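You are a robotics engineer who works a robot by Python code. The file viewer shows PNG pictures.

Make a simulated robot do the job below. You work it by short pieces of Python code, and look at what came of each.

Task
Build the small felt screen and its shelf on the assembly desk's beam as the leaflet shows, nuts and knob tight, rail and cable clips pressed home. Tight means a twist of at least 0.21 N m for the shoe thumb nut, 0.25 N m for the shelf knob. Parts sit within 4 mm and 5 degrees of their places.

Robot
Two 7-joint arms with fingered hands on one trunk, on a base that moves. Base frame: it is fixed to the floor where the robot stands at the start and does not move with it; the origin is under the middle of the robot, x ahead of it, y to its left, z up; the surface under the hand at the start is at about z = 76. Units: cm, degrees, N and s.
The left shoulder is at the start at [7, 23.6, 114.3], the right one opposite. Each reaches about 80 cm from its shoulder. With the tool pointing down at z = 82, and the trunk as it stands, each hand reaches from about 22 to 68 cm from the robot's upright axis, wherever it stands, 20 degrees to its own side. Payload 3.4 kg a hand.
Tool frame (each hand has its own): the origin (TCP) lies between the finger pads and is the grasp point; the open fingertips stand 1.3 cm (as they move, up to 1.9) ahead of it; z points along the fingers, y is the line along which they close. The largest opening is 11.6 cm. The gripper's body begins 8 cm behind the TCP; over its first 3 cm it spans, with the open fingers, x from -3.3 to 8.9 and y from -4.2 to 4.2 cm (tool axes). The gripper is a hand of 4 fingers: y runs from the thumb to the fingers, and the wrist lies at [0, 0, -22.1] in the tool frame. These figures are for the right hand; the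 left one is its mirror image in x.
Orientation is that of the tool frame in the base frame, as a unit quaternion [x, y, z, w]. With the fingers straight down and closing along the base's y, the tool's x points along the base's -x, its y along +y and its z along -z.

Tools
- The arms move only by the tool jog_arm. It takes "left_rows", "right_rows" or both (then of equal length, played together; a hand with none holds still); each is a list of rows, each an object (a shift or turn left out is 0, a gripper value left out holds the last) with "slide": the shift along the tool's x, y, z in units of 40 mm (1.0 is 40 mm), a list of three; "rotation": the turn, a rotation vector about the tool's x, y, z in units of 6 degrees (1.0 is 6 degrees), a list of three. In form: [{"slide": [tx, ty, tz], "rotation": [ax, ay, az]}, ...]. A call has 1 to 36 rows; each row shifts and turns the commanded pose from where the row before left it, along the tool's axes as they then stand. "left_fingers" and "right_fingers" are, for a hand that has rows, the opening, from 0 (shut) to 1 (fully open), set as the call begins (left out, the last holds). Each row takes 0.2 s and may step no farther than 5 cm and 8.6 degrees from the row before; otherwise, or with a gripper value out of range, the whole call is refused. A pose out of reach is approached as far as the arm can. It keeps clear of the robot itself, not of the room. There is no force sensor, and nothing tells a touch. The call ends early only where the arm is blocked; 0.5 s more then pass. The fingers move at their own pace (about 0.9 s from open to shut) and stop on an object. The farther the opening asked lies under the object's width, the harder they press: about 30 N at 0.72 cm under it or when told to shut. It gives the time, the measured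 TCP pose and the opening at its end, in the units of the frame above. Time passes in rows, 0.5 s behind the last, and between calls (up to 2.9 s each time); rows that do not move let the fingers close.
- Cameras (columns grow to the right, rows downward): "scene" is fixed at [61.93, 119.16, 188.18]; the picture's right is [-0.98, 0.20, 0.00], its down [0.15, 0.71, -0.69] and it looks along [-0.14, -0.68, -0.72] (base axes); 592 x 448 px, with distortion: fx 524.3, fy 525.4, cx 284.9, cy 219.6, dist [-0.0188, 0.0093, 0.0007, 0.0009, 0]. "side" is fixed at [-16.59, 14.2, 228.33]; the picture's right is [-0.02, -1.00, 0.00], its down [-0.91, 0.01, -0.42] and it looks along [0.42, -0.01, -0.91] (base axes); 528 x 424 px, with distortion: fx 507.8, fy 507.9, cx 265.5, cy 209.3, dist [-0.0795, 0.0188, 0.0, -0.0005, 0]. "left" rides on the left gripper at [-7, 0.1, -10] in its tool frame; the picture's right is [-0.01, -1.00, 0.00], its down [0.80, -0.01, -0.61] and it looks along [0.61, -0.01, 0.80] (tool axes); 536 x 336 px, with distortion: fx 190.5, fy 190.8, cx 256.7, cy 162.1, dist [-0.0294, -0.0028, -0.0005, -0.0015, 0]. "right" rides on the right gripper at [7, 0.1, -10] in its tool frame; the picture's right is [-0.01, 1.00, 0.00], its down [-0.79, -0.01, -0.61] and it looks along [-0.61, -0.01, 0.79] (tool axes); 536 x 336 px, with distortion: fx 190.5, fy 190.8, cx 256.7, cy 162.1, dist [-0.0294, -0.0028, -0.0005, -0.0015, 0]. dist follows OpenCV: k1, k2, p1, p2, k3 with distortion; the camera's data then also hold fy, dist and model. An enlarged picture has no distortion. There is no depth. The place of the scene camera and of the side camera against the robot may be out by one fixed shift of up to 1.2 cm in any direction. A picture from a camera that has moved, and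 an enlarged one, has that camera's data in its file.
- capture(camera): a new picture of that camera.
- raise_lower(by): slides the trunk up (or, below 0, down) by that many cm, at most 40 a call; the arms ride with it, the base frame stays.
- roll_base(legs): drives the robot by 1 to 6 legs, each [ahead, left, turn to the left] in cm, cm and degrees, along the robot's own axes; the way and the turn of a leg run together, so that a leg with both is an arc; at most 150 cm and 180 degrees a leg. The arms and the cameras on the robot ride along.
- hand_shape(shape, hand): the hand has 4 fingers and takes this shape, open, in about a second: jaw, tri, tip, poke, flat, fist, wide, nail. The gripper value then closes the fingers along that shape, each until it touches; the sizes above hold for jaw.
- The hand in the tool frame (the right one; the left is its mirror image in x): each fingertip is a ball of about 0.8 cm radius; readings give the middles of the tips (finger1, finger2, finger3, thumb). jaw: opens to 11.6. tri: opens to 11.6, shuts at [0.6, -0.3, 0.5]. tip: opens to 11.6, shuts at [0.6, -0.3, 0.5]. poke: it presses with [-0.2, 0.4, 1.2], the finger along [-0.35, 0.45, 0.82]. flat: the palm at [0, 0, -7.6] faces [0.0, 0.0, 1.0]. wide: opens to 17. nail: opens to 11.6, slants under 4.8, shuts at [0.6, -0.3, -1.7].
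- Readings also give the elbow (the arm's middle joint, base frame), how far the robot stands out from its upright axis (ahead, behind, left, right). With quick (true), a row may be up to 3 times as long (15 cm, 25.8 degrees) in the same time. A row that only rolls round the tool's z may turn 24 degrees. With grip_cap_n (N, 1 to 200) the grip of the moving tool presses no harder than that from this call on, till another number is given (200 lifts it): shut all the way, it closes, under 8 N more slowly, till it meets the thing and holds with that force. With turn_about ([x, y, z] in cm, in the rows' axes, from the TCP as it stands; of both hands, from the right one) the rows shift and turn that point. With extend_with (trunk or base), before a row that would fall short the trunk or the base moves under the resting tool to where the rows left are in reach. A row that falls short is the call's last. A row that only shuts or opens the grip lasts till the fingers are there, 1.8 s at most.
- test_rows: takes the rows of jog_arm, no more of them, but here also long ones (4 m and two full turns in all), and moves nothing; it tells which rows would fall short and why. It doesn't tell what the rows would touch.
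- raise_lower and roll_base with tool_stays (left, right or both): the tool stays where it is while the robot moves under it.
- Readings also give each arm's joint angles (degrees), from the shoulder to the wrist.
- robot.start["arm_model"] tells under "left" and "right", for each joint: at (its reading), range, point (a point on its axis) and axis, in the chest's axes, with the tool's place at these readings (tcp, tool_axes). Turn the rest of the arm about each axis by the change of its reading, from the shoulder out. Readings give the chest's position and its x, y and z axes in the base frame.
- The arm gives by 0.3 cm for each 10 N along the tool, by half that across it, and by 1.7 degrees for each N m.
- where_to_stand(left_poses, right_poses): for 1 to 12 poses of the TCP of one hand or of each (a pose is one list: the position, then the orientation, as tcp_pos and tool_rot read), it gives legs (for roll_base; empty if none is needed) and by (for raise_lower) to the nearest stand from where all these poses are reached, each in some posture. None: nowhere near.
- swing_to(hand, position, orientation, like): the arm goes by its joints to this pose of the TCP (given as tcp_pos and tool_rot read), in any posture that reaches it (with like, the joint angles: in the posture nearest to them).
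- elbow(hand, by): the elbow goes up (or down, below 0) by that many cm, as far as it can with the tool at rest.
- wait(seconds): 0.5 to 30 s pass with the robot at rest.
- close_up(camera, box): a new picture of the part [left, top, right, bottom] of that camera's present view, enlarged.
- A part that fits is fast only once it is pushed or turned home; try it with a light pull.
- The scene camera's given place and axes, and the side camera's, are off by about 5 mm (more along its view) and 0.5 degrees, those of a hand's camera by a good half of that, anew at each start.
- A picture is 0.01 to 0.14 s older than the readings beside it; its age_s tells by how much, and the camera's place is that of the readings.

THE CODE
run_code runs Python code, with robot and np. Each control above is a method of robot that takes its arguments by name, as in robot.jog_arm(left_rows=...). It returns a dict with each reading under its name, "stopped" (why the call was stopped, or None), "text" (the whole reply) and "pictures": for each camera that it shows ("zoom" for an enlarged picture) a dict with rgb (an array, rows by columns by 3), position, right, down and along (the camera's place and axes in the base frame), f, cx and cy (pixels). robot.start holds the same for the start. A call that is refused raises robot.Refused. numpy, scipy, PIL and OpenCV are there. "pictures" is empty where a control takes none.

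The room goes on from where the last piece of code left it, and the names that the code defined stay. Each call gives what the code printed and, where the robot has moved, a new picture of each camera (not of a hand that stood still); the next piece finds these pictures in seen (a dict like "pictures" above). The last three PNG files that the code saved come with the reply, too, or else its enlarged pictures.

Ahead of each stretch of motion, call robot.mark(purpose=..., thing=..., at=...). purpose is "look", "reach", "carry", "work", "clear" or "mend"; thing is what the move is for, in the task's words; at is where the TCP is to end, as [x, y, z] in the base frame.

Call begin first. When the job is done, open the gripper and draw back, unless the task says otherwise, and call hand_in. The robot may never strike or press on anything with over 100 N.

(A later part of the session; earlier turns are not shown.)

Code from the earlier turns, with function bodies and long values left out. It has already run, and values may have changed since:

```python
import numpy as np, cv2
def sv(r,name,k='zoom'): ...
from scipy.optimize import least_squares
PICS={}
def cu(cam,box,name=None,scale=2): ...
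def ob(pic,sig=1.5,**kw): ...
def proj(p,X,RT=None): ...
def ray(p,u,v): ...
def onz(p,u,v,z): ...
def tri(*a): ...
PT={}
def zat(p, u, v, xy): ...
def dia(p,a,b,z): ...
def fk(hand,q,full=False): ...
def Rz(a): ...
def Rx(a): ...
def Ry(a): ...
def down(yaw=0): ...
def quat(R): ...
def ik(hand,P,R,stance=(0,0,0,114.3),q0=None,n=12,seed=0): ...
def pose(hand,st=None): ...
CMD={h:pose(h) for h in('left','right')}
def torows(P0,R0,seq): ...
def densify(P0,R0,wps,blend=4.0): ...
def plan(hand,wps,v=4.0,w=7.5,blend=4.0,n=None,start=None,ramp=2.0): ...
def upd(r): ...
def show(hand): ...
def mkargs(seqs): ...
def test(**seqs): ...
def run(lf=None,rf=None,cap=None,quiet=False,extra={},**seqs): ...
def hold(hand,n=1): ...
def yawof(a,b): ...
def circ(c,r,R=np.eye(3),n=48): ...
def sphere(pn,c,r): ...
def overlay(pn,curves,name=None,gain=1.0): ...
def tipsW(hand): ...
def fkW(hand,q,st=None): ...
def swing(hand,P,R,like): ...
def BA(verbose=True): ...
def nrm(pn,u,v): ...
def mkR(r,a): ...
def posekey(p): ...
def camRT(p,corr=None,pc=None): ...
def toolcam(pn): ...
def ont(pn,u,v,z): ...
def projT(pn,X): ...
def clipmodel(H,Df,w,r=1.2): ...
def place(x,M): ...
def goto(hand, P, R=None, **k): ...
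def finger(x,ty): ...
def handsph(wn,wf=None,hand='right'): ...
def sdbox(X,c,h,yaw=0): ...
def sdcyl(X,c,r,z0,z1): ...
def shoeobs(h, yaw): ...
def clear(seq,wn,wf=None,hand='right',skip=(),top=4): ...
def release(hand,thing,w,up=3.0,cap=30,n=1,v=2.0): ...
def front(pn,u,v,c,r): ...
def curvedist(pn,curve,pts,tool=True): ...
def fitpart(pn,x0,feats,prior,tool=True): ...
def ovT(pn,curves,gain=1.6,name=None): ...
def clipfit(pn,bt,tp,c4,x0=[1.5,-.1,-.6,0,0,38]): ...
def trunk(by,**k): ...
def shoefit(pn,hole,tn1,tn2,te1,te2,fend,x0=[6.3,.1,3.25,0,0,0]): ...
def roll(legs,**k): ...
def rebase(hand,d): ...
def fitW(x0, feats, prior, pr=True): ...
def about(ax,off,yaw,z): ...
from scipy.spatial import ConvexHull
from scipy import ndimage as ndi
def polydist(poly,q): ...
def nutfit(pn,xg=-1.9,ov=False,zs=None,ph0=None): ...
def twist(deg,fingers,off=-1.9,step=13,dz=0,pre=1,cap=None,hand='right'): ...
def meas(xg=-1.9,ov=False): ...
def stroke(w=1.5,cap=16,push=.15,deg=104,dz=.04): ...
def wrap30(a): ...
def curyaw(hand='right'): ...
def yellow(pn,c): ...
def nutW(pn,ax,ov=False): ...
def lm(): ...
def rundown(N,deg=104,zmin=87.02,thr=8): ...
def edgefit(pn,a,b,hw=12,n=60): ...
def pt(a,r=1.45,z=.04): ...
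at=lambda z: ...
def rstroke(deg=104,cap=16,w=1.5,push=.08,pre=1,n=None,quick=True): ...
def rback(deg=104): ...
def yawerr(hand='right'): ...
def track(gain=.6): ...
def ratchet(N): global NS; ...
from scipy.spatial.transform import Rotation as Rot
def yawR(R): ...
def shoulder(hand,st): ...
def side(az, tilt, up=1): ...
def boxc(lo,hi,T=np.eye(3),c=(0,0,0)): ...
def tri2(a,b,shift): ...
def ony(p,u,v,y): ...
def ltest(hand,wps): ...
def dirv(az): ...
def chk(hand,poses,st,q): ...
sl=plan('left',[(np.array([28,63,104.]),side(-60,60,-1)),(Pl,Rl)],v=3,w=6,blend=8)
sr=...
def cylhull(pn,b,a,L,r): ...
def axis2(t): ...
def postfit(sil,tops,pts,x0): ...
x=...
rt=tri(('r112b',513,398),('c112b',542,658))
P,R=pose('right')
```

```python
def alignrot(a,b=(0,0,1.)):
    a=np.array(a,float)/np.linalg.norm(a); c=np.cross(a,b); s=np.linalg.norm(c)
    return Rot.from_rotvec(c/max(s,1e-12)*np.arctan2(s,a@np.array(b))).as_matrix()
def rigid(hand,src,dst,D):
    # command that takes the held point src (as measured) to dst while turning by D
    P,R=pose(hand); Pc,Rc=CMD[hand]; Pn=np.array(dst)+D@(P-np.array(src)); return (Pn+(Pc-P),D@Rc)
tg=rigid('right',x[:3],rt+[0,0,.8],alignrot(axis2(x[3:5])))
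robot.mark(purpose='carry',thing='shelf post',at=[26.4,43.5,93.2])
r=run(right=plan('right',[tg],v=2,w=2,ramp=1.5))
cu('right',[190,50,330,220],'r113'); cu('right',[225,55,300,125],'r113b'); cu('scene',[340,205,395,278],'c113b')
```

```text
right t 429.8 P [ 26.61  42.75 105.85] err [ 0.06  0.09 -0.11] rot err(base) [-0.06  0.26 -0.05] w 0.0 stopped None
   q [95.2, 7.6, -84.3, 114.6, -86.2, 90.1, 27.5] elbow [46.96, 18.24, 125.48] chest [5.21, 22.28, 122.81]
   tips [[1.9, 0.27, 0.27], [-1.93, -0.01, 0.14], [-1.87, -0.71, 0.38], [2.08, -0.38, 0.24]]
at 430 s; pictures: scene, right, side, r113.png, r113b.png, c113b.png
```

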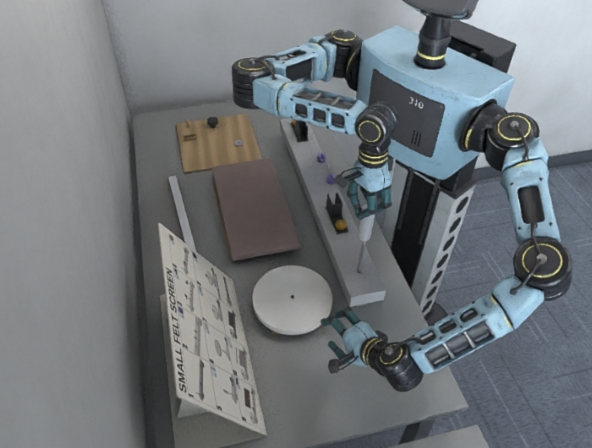

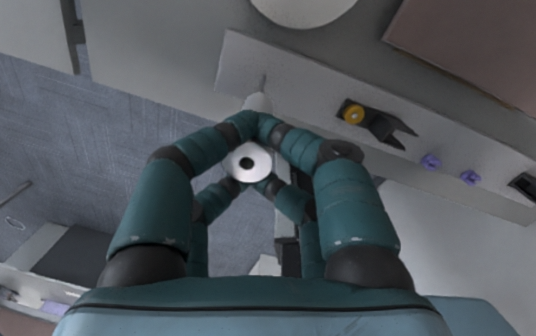

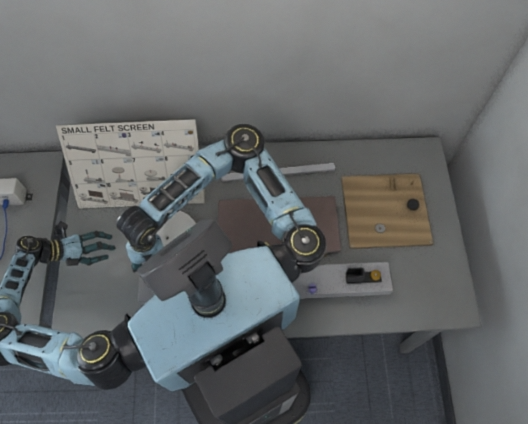

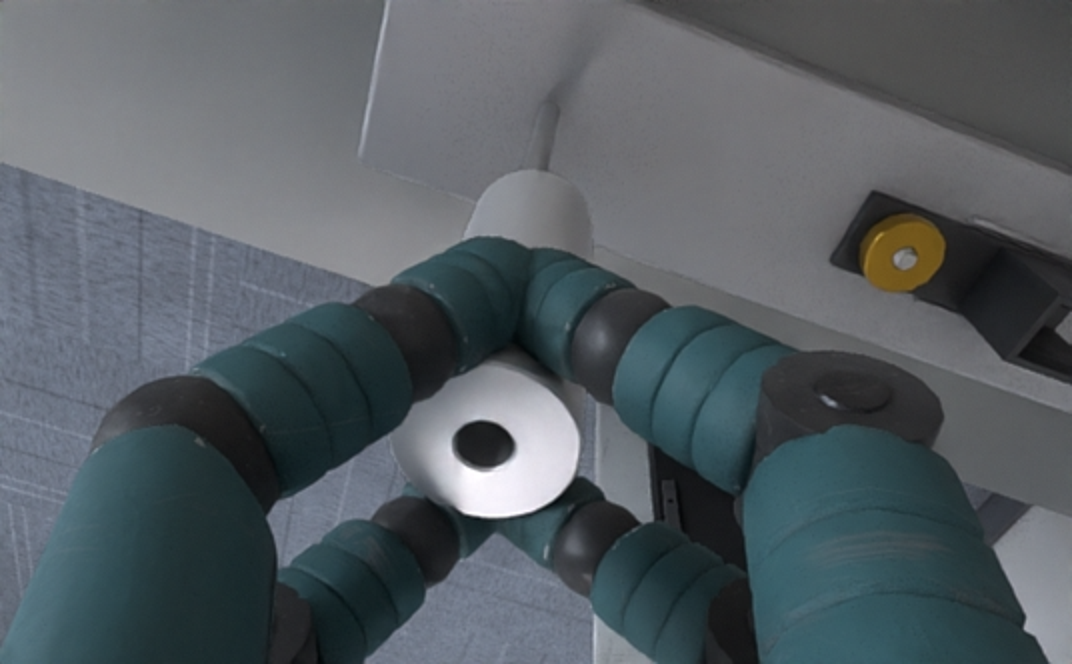

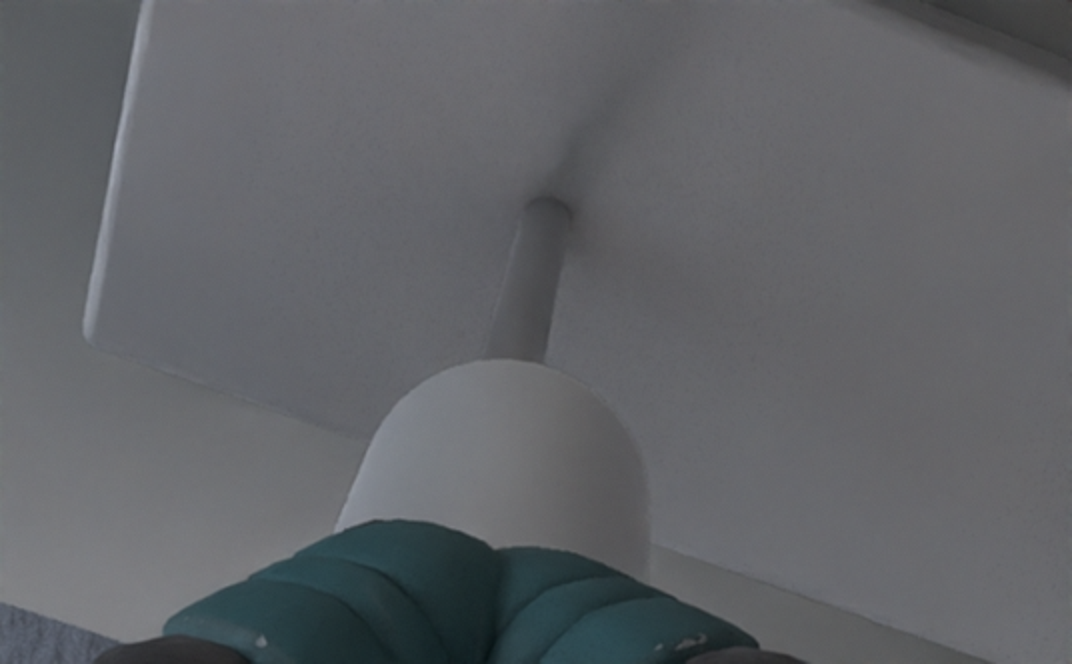

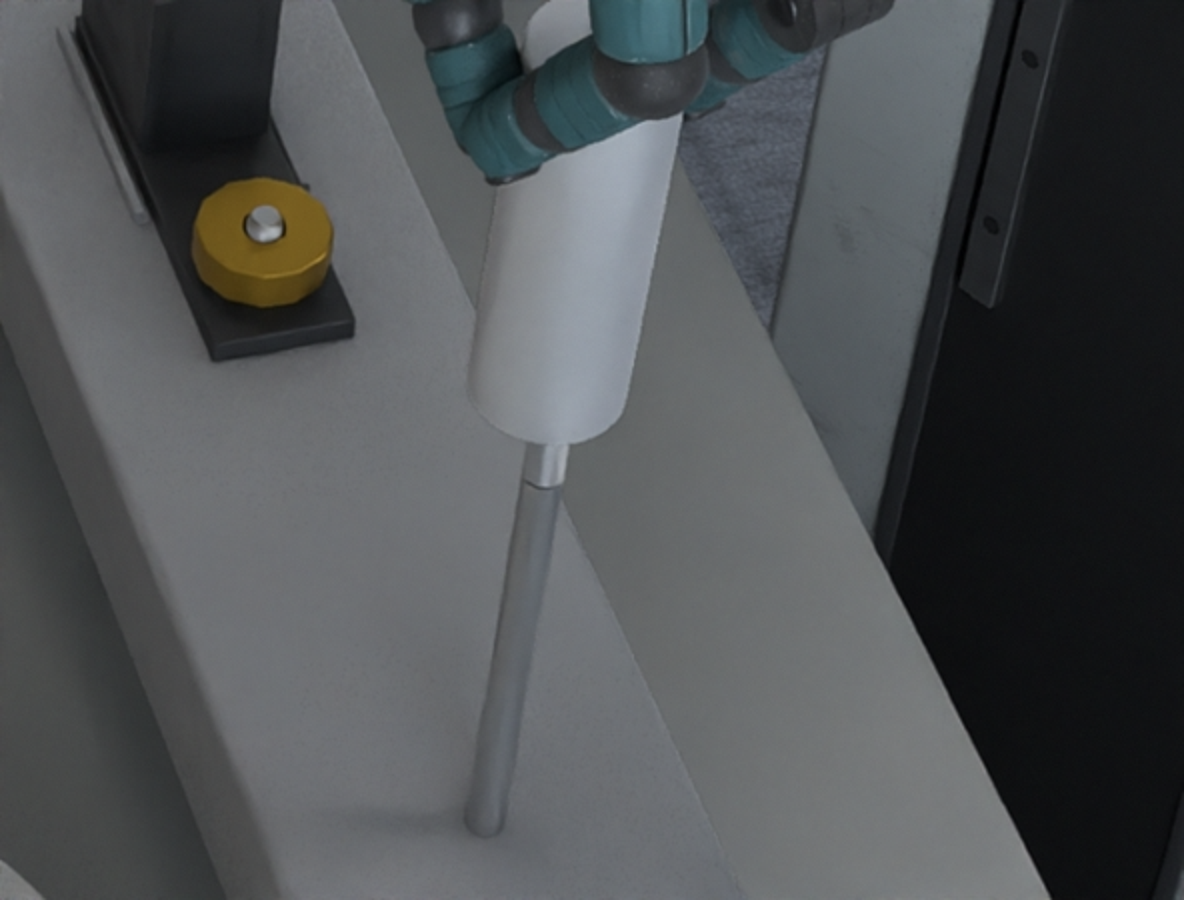

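```python
x=postfit({'r113b':[(336,525),(372,437),(405,396),(450,368),(500,359),(545,364),(595,391),(632,435),(649,485),(651,555)],
           'c113b':[(497,195),(483,285),(469,380),(478,408),(510,435),(555,444),(600,435),(623,408),(652,270),(682,125)]},
          {'r113':[(390,430),(580,445),(490,517),(420,495),(560,492)]},{'r113':(484,444)},[26.4,43.6,98,0,0,8.97,1.5])
# rod line in these two pictures
def rodfit(L,x0):
    def f(x):
        return np.concatenate([curvedist(pn,np.array([[x[0],x[1],84],[x[0],x[1],99.]]),np.array(q,float),False) for pn,q in L.items()])
    s=least_squares(f,x0); print('rod',s.x.round(3),s.fun.round(1)); return s.x
rx=rodfit({'r113b':[(547,220),(532,290),(517,355)],'c113b':[(485,815),(513,650),(542,490),(548,450)]},[26.4,43.5])
print(x[:2]-rx)
```

```text
[26.48 43.2  97.84 -0.62  0.32  8.96  1.51] sd [0.01 0.01 0.02 0.19 0.1  0.03 0.01] 
res [ 0.2  1.  -0.2  0.1  0.   1.   0.4 -0.  -0.1  1.8 -0.3 -1.5 -2.5 -1.1  0.2 -0.4  0.6 -0.6 -0.6 -0.2 -1.2 -0.3  0.   1.8 -0.7 -0.3  0.9 -0.1  0.7]
rod [26.32 43.43] [ 1.3 -0.3 -0.7 -0.1 -0.6  0.8 -0.1]
[ 0.16 -0.23]
at 430 s; pictures: none, as the robot has not moved
```

```python
D=alignrot(axis2(x[3:5])); t1=rigid('right',x[:3],[rx[0],rx[1],x[2]-.15],D)
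s=[t1,t1]+[(t1[0]-[0,0,d],t1[1]) for d in (.35,.8,1.4,2.1)]
r=run(right=s)
cu('right',[190,50,330,220],'r114'); cu('scene',[340,205,395,278],'c114b')
```

```text
right t 431.5 P [ 26.54  42.98 103.54] err [ 0.07  0.14 -0.16] rot err(base) [ 0.14 -0.02 -0.26] w 0.0 stopped None
   q [93.2, 8.0, -87.0, 115.3, -89.4, 87.6, 27.6] elbow [47.08, 18.05, 124.77] chest [5.22, 22.29, 122.82]
   tips [[1.9, 0.27, 0.27], [-1.93, -0.01, 0.14], [-1.87, -0.71, 0.38], [2.08, -0.38, 0.24]]
at 432 s; pictures: scene, right, side, r114.png, c114b.png
```

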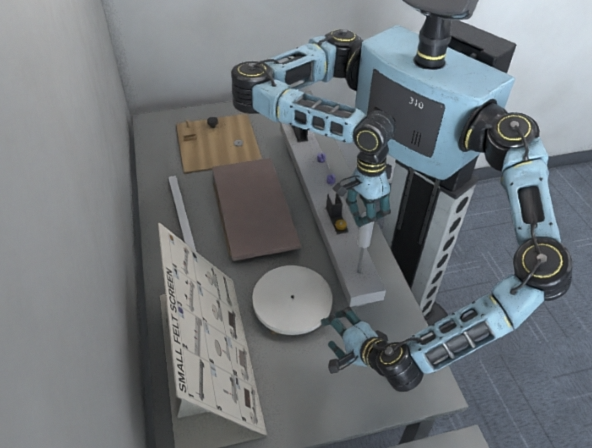

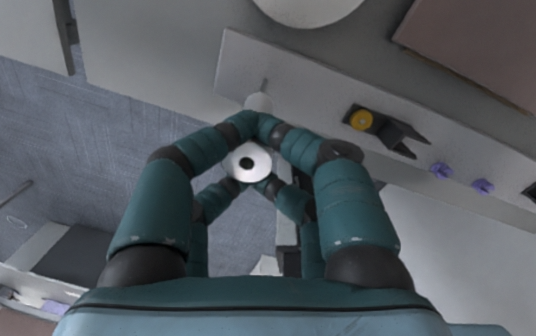

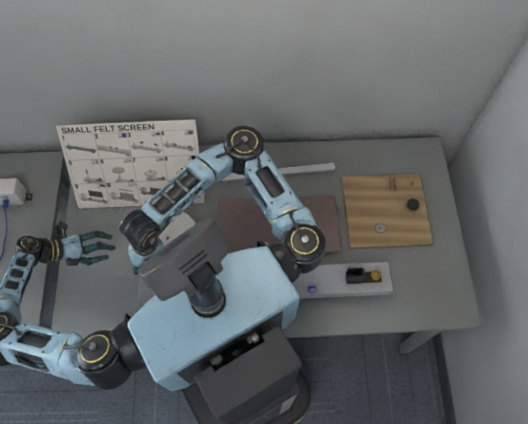

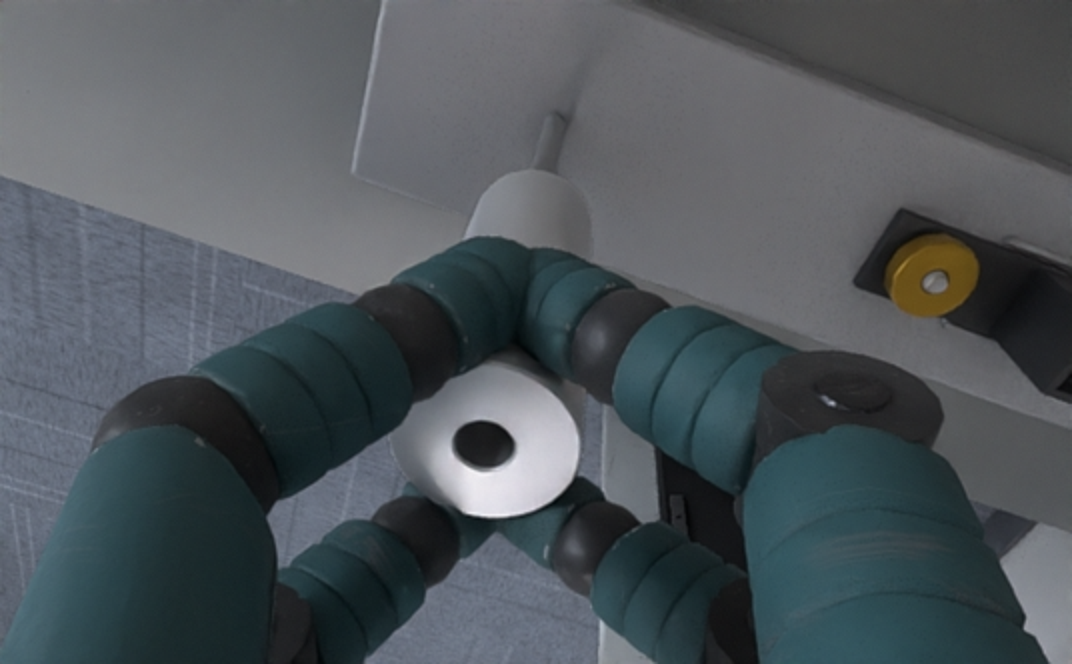

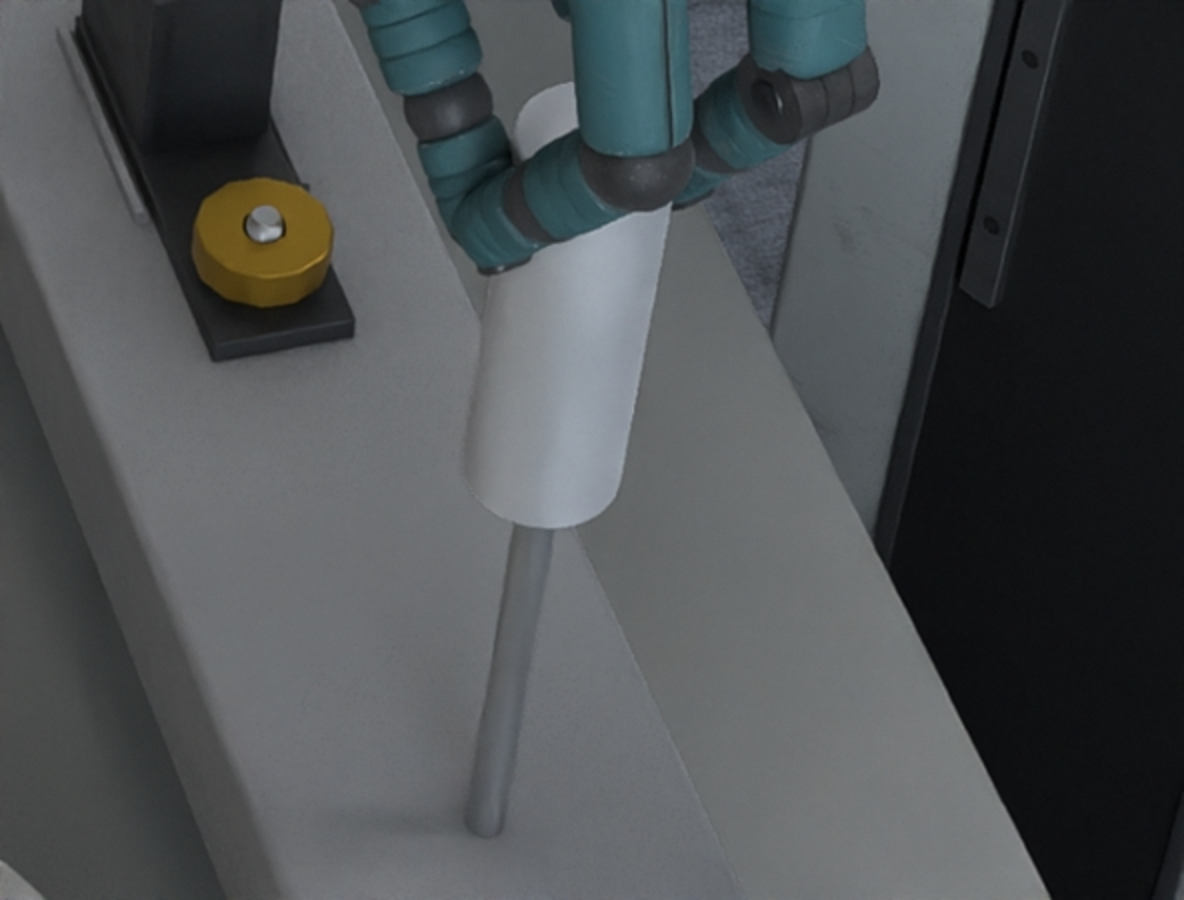

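```python
P,R=CMD['right']
r=run(right=plan('right',[(P-[0,0,10.7],R)],v=2,ramp=2))
cu('right',[190,50,330,220],'r115'); cu('scene',[335,220,390,293],'c115b')
```

```text
right t 433.5 P [26.52 43.02 92.99] err [ 0.05  0.18 -0.01] rot err(base) [ 0.14 -0.02 -0.26] w 0.0 stopped None
   q [84.3, 7.3, -100.3, 113.4, -103.3, 78.1, 28.0] elbow [46.9, 17.93, 119.81] chest [5.2, 22.33, 122.82]
   tips [[1.9, 0.27, 0.27], [-1.93, -0.01, 0.14], [-1.87, -0.71, 0.38], [2.08, -0.38, 0.24]]
at 434 s; pictures: scene, right, side, r115.png, c115b.png
```

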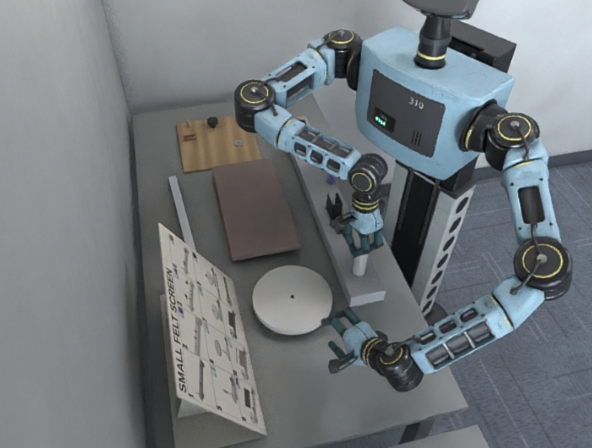

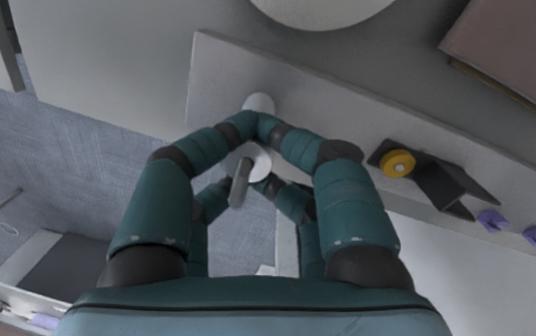

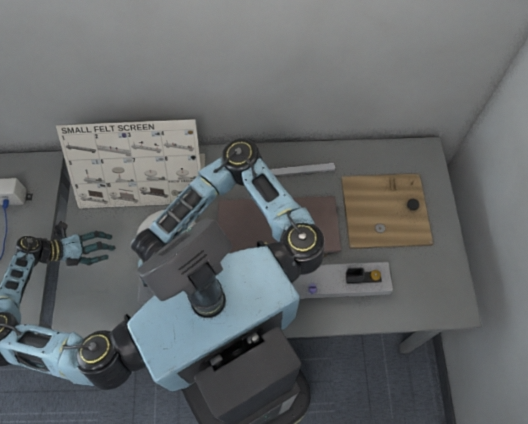

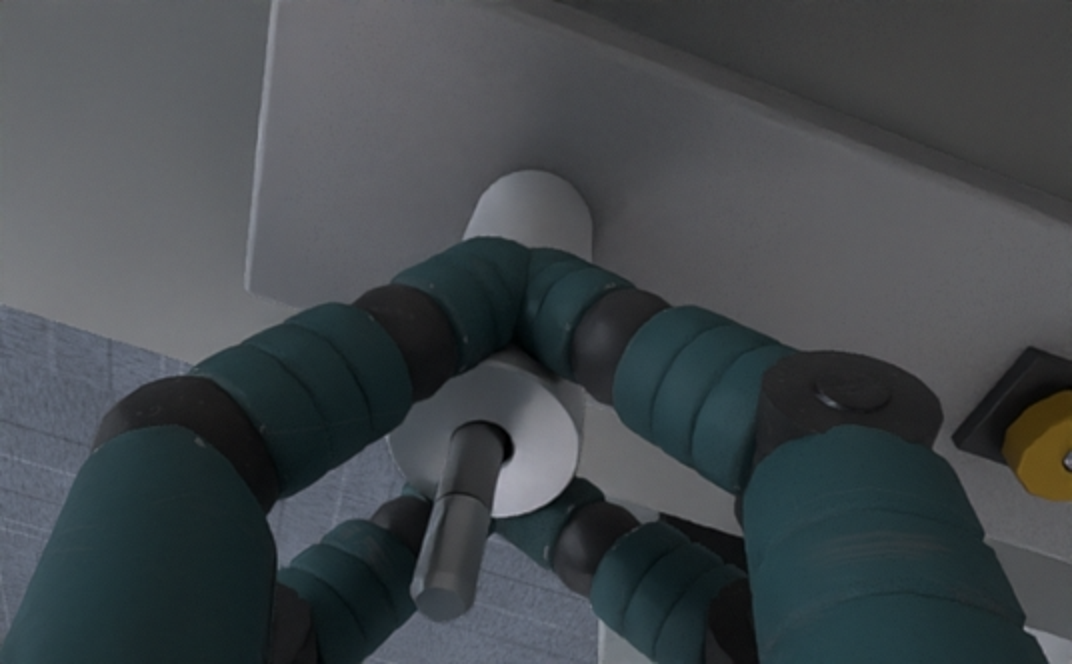

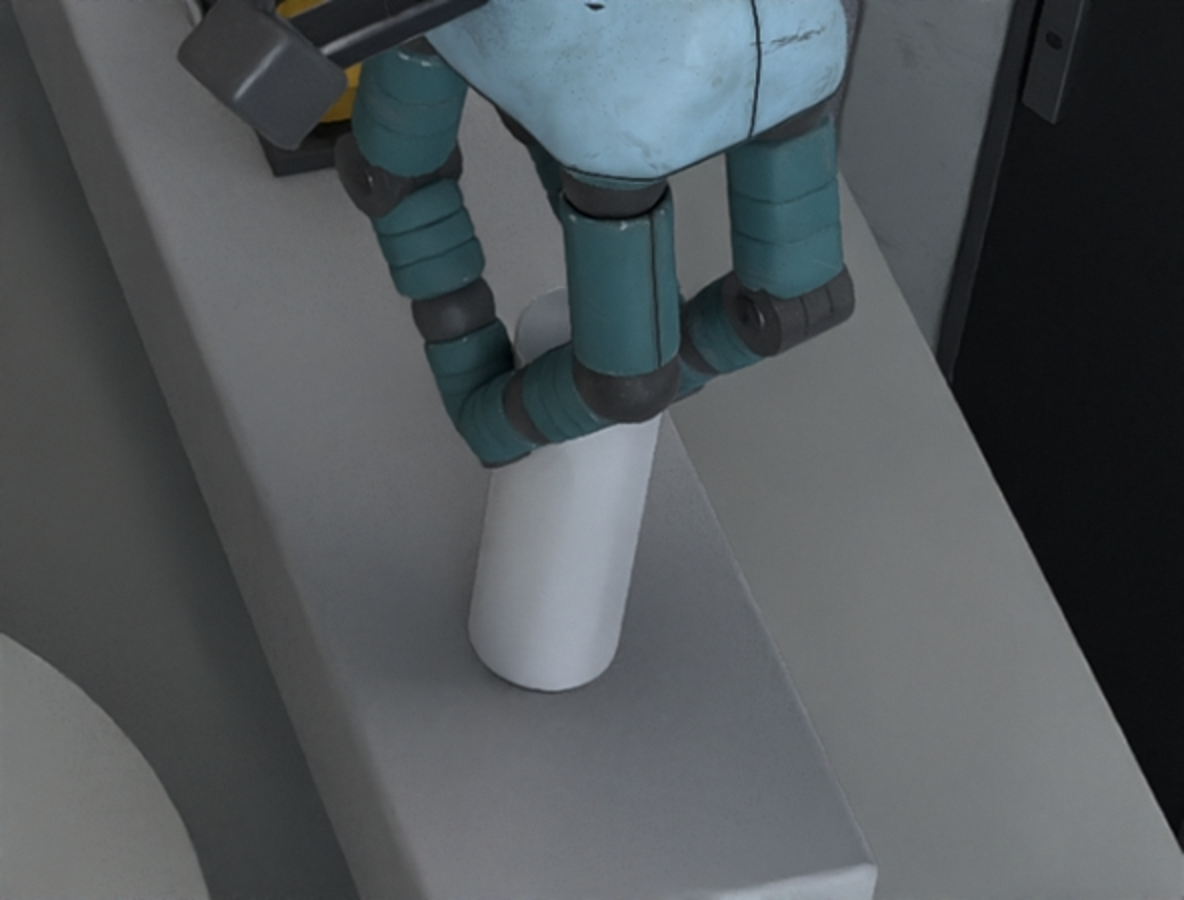

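```python
P,R=CMD['right']
s=hold('right',2)+plan('right',[(P+[0,0,8.5],R),(np.array([35,41,115.]),down(190))],v=3.5,blend=3)
robot.mark(purpose='clear',thing='shelf post',at=[35,41,115])
test(right=s)
r=run(right=s,rf=5/11.6,cap=30)
cu('right',[190,0,400,200],'r116'); cu('left',[200,0,350,160],'l116'); cu('scene',[245,255,395,375],'c116')
```

```text
every row is in reach
right fingertips at the last pose, as now bent (base frame): [[37.0, 41.1, 114.6], [33.2, 40.8, 114.8], [33.1, 41.5, 114.5], [37.1, 41.9, 114.7]]
right t 437.0 P [ 34.99  41.21 114.91] err [-0.01  0.21 -0.09] rot err(base) [-0.01  0.11  0.21] w 4.98 stopped None
   q [105.7, 16.0, -80.0, 103.5, -71.7, 99.8, 20.2] elbow [47.73, 13.61, 130.88] chest [5.15, 22.33, 123.21]
   tips [[1.99, 3.32, 0.49], [-2.04, 3.31, 0.48], [-1.93, -3.35, 0.53], [1.87, -3.33, 0.47]]
at 437 s; pictures: scene, right, side, r116.png, l116.png, c116.png
```

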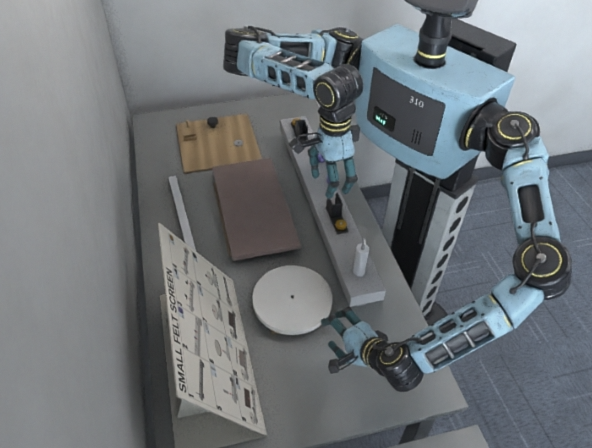

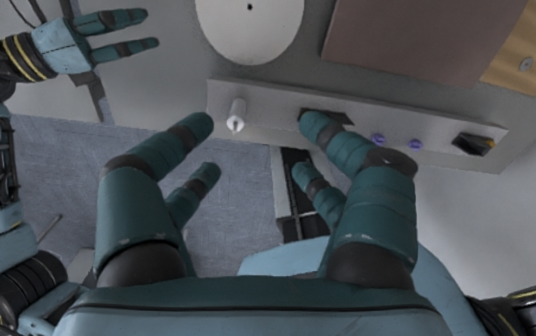

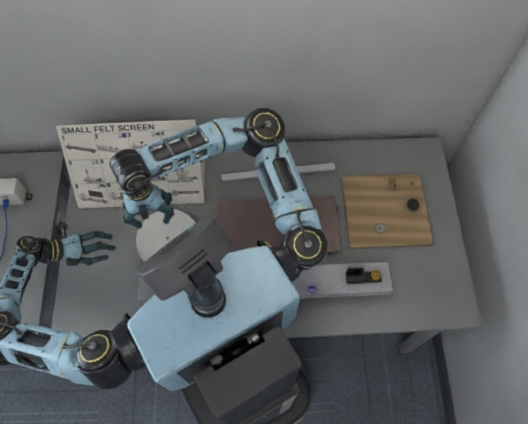

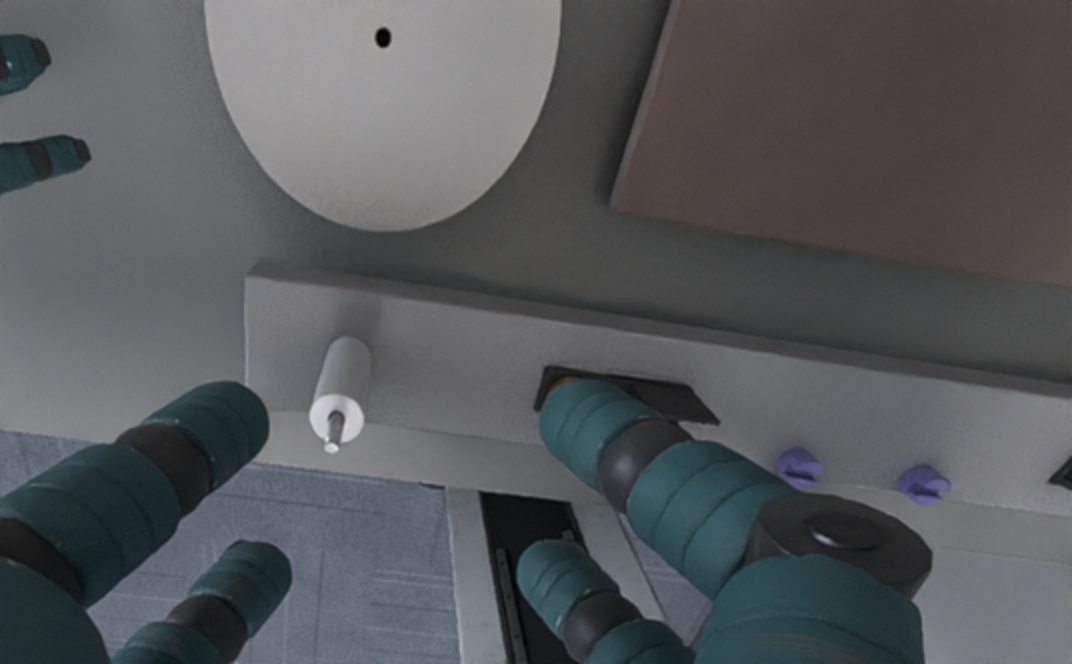

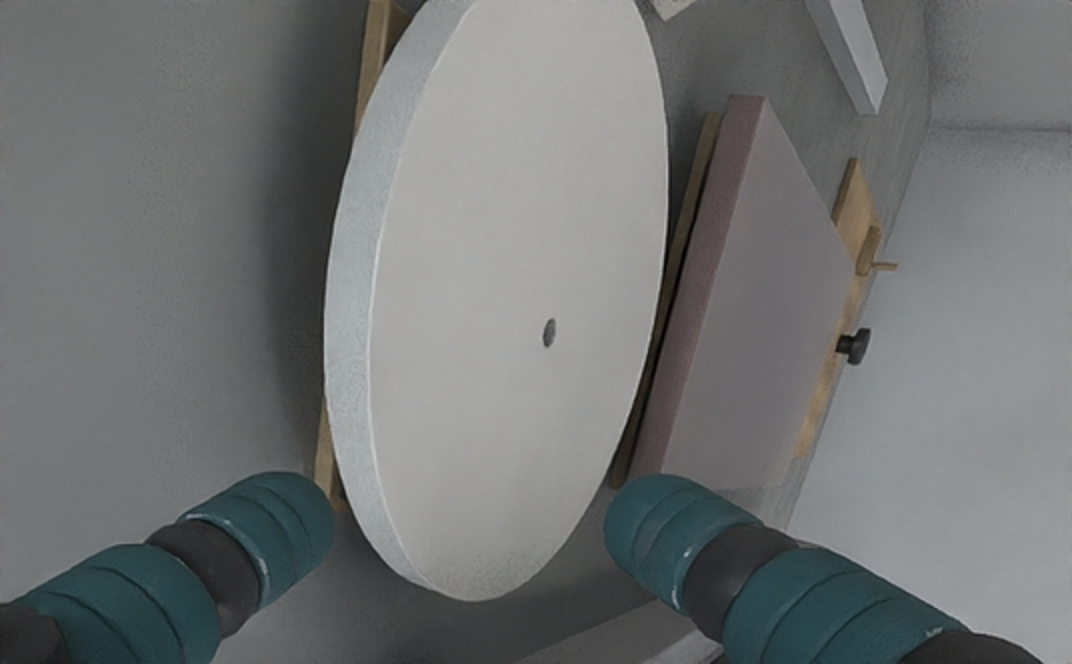

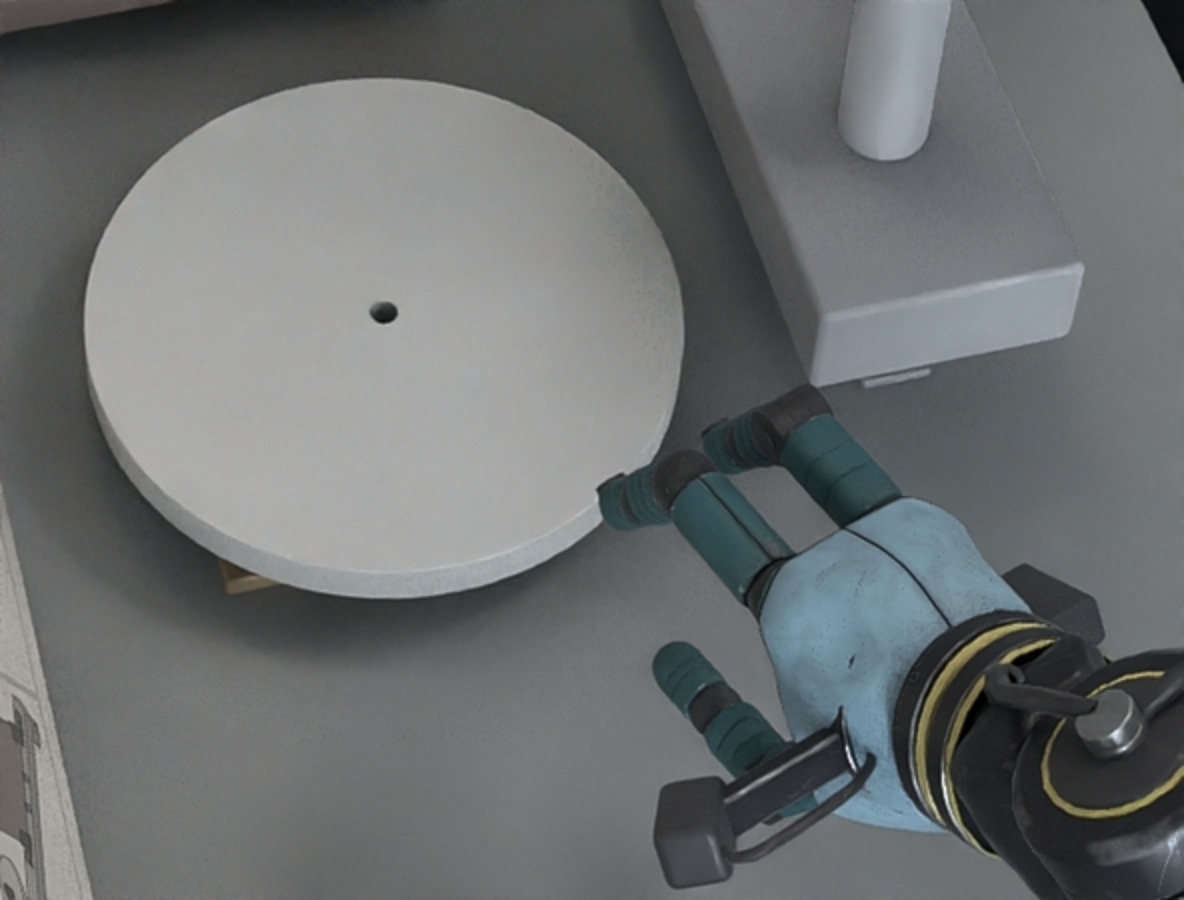

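```python
cu('left',[225,0,265,30],'l116a'); cu('left',[215,100,255,130],'l116b'); cu('scene',[255,315,295,345],'c116a')
```

```text
at 437 s; pictures: l116a.png, l116b.png, c116a.png
```

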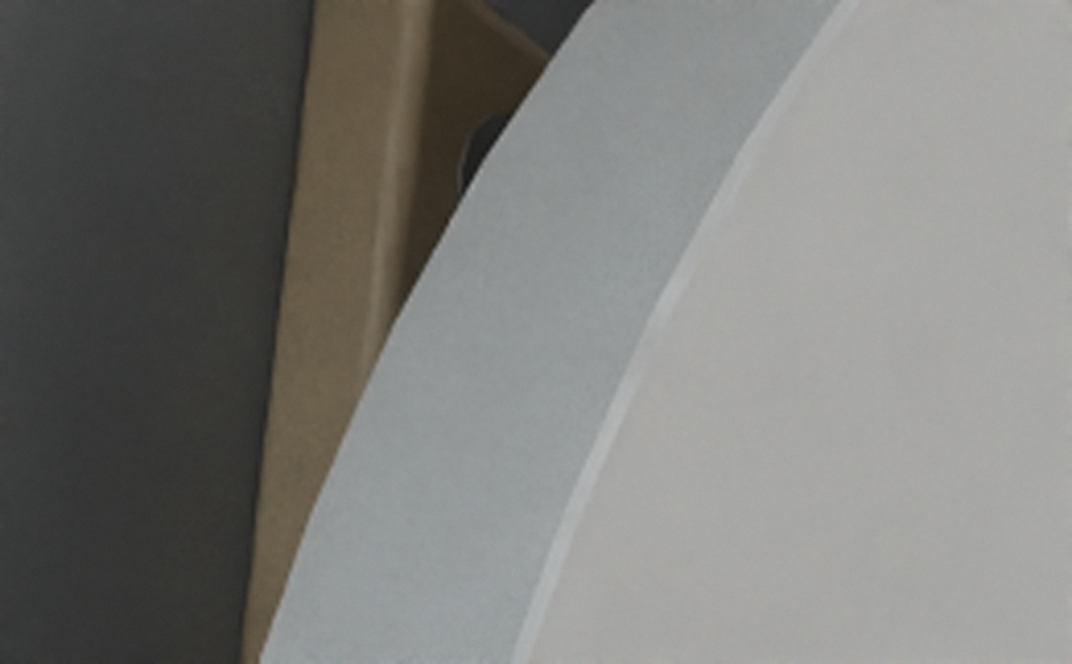

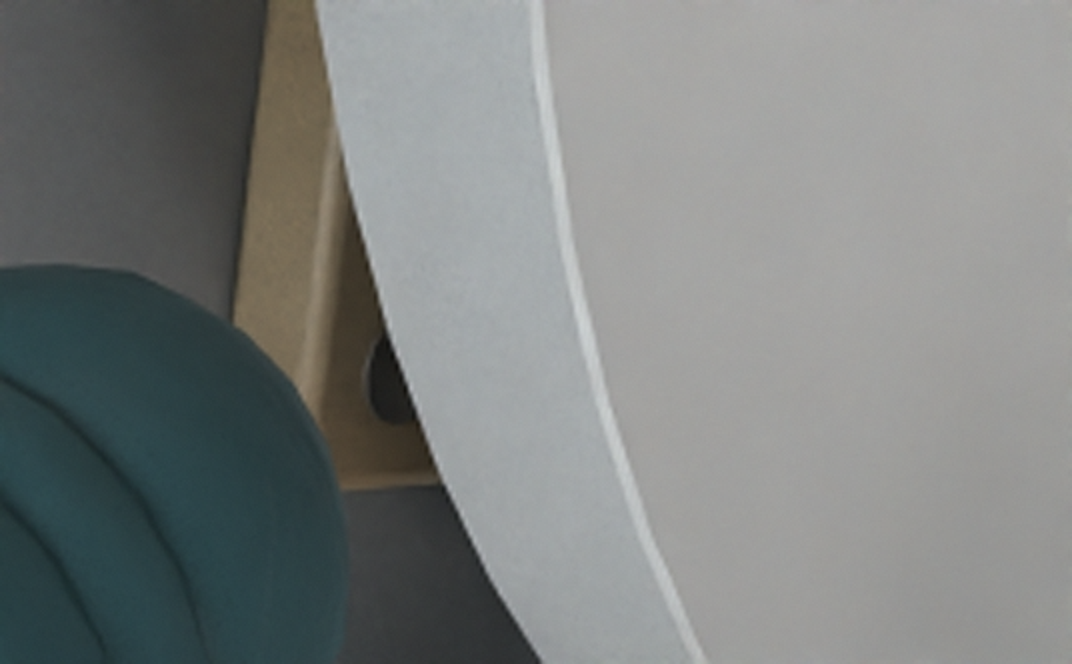

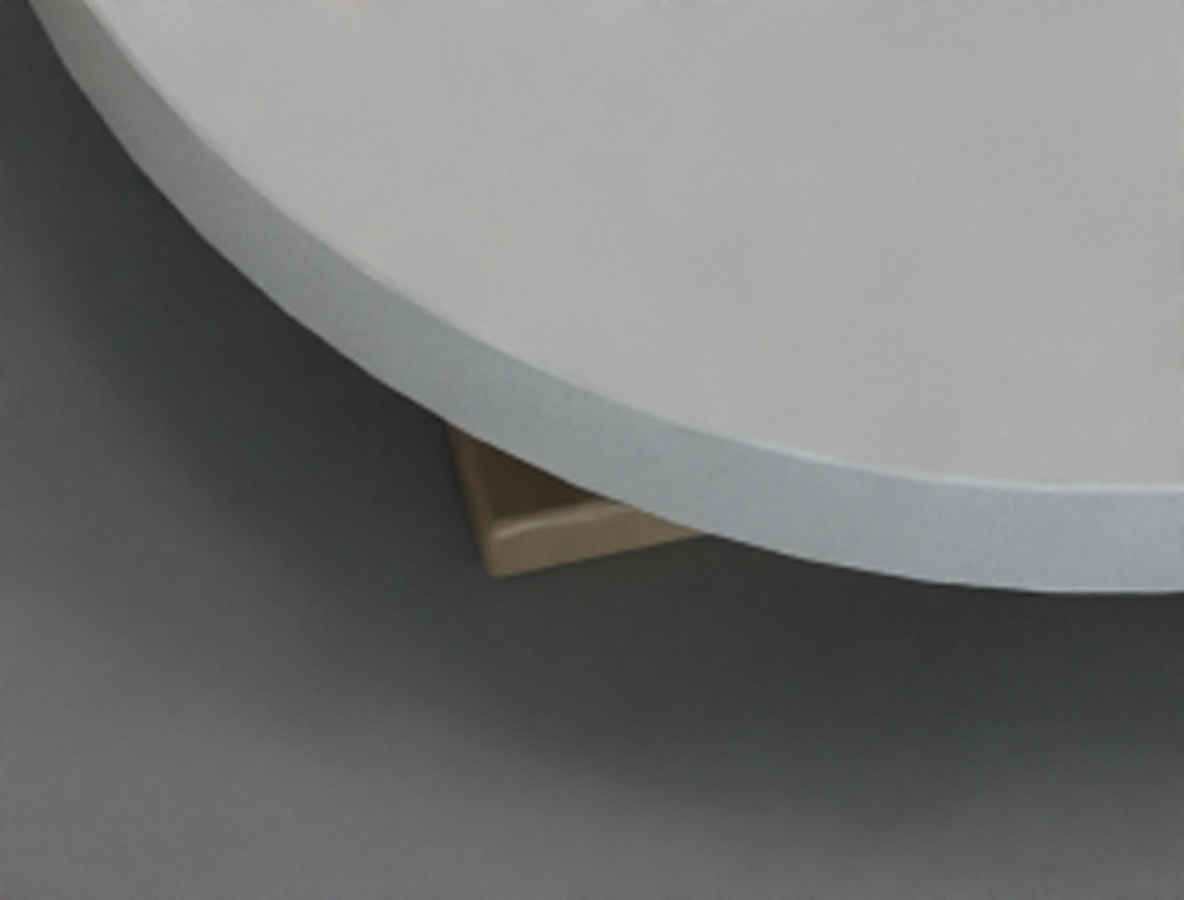

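```python
def gimg(pn):
    p=PICS[pn]; s=p['scale']; return cv2.GaussianBlur(cv2.resize(p['rgb'],None,fx=s,fy=s,interpolation=cv2.INTER_CUBIC).astype(np.float32),(0,0),1.2)
def snap(pn,poly,hw=8,step=14,thr=2.0,closed=True,mask=None):
    g=gimg(pn); H,W=g.shape[:2]; poly=np.array(poly,float); poly=np.vstack([poly,poly[:1]]) if closed else poly
    seg=np.linalg.norm(np.diff(poly,axis=0),axis=1); c=np.concatenate([[0],np.cumsum(seg)]); out=[]; t=np.arange(-hw,hw+.01,.5)
    teal=ndi.binary_dilation((g[...,1]>g[...,0]+10)&(g[...,2]>g[...,0]+10)&((g[...,1]-g[...,0])/(g[...,1]+g[...,0]+1)>.14),iterations=8)
    for s in np.arange(step/2,c[-1],step):
        i=min(np.searchsorted(c,s)-1,len(seg)-1); d=(poly[i+1]-poly[i])/max(seg[i],1e-9); p=poly[i]+d*(s-c[i]); n=np.array([-d[1],d[0]])
        if not(hw+3<p[0]<W-hw-3 and hw+3<p[1]<H-hw-3) or teal[int(p[1]),int(p[0])] or (mask is not None and not mask(p)): continue
        q=p+t[:,None,None]*n+np.arange(-3,4)[None,:,None]*d
        v=np.stack([ndi.map_coordinates(g[...,k],[q[...,1],q[...,0]],order=1).mean(1) for k in range(3)],1); gr=np.linalg.norm(np.gradient(v,axis=0),axis=1)*2/1.73; j=gr.argmax()
        if gr[j]<thr or j in(0,len(t)-1): continue
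        w=np.where(np.abs(t-t[j])<2.1,gr,0)**2; out.append(p+n*(w@t)/w.sum())
    return np.array(out).reshape(-1,2)
def discfit(pics,x0,holes={},free=False,hws=(20,8,4),ov=True,prior=(5,5,5,20,20)):
    # x: centre of the top face, two tilts, thickness, radius
    x=np.array(x0,float)
    def hull(pn,x): a=axis2(x[3:5]); return cylhull(pn,x[:3]-a*x[5],a,x[5],x[6])
    for hw in hws:
        Q={pn:snap(pn,hull(pn,x),hw) for pn in pics}
        def f(y):
            r=[polydist(hull(pn,y),Q[pn])/3 for pn in pics]+[(proj(pn,y[:3])-q)/.7 for pn,q in holes.items()]
            return np.concatenate(r+[(y[:5]-x0[:5])/np.array(prior),(y[5:]-np.array(x0[5:]))/(.2 if free else .002)])
        s=least_squares(f,x,loss='soft_l1',f_scale=.6); x=s.x
    print('disc',x.round(3),{pn:(len(Q[pn]),round(float(np.median(np.abs(polydist(hull(pn,x),Q[pn])))),2)) for pn in pics},{pn:(proj(pn,x[:3])-q).round(1) for pn,q in holes.items()})
    if ov:
        a=axis2(x[3:5]); R=mkR([1,0,0],a)
        for pn in pics: overlay(pn,[circ(x[:3],x[6],R,96),circ(x[:3]-a*x[5],x[6],R,96),circ(x[:3],.46,R)])
    return x
xd=discfit(['l116','c116','r116'],np.array([43.35,44.08,80.1,0,0,1.6,10]),holes={'l116':(549,332),'c116':(383,312),'r116':(383,37)},free=True)
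for pn,h in {'l116':(549,332),'c116':(383,312),'r116':(383,37)}.items(): discfit([pn],np.array([43.35,44.08,80.1,0,0,xd[5],xd[6]]),holes={pn:h},ov=False,prior=(5,5,5,.3,.3))
print('plate', onz('c116a',493,577,76.1), onz('c116a',700,534,76.1),onz('l116a',315,0,76.1),onz('l116a',243,660,76.1),onz('l116b',268,0,76.1),onz('l116b',232,318,76.1), onz('l116a',420,0,76.9),onz('l116b',315,380,76.9))
```

```text
disc [43.35 43.98 79.88  0.01 -0.    1.58 10.02] {'l116': (96, 0.26), 'c116': (121, 0.46), 'r116': (45, 0.89)} {'l116': array([0.5, 0. ]), 'c116': array([1.2, 0. ]), 'r116': array([ 0.8, -0.7])}
disc [43.33 44.04 79.92  0.04 -0.07  1.58 10.02] {'l116': (97, 0.15)} {'l116': array([0.4, 0.6])}
disc [43.35 43.86 79.74  0.09 -0.04  1.58 10.02] {'c116': (122, 0.15)} {'c116': array([ 0.3, -0.4])}
disc [43.31 44.03 79.96  0.01 -0.02  1.58 10.02] {'r116': (46, 0.14)} {'r116': array([-0.2,  0.1])}
plate [50.12 51.25 76.1 ] [48.36 51.21 76.1 ] [49.89 51.34 76.1 ] [46.95 51.23 76.1 ] [39.01 51.04 76.1 ] [37.08 50.99 76.1 ] [49.82 51.44 76.9 ] [36.89 51.07 76.9 ]
at 437 s; pictures: ov_l116.png, ov_c116.png, ov_r116.png
```

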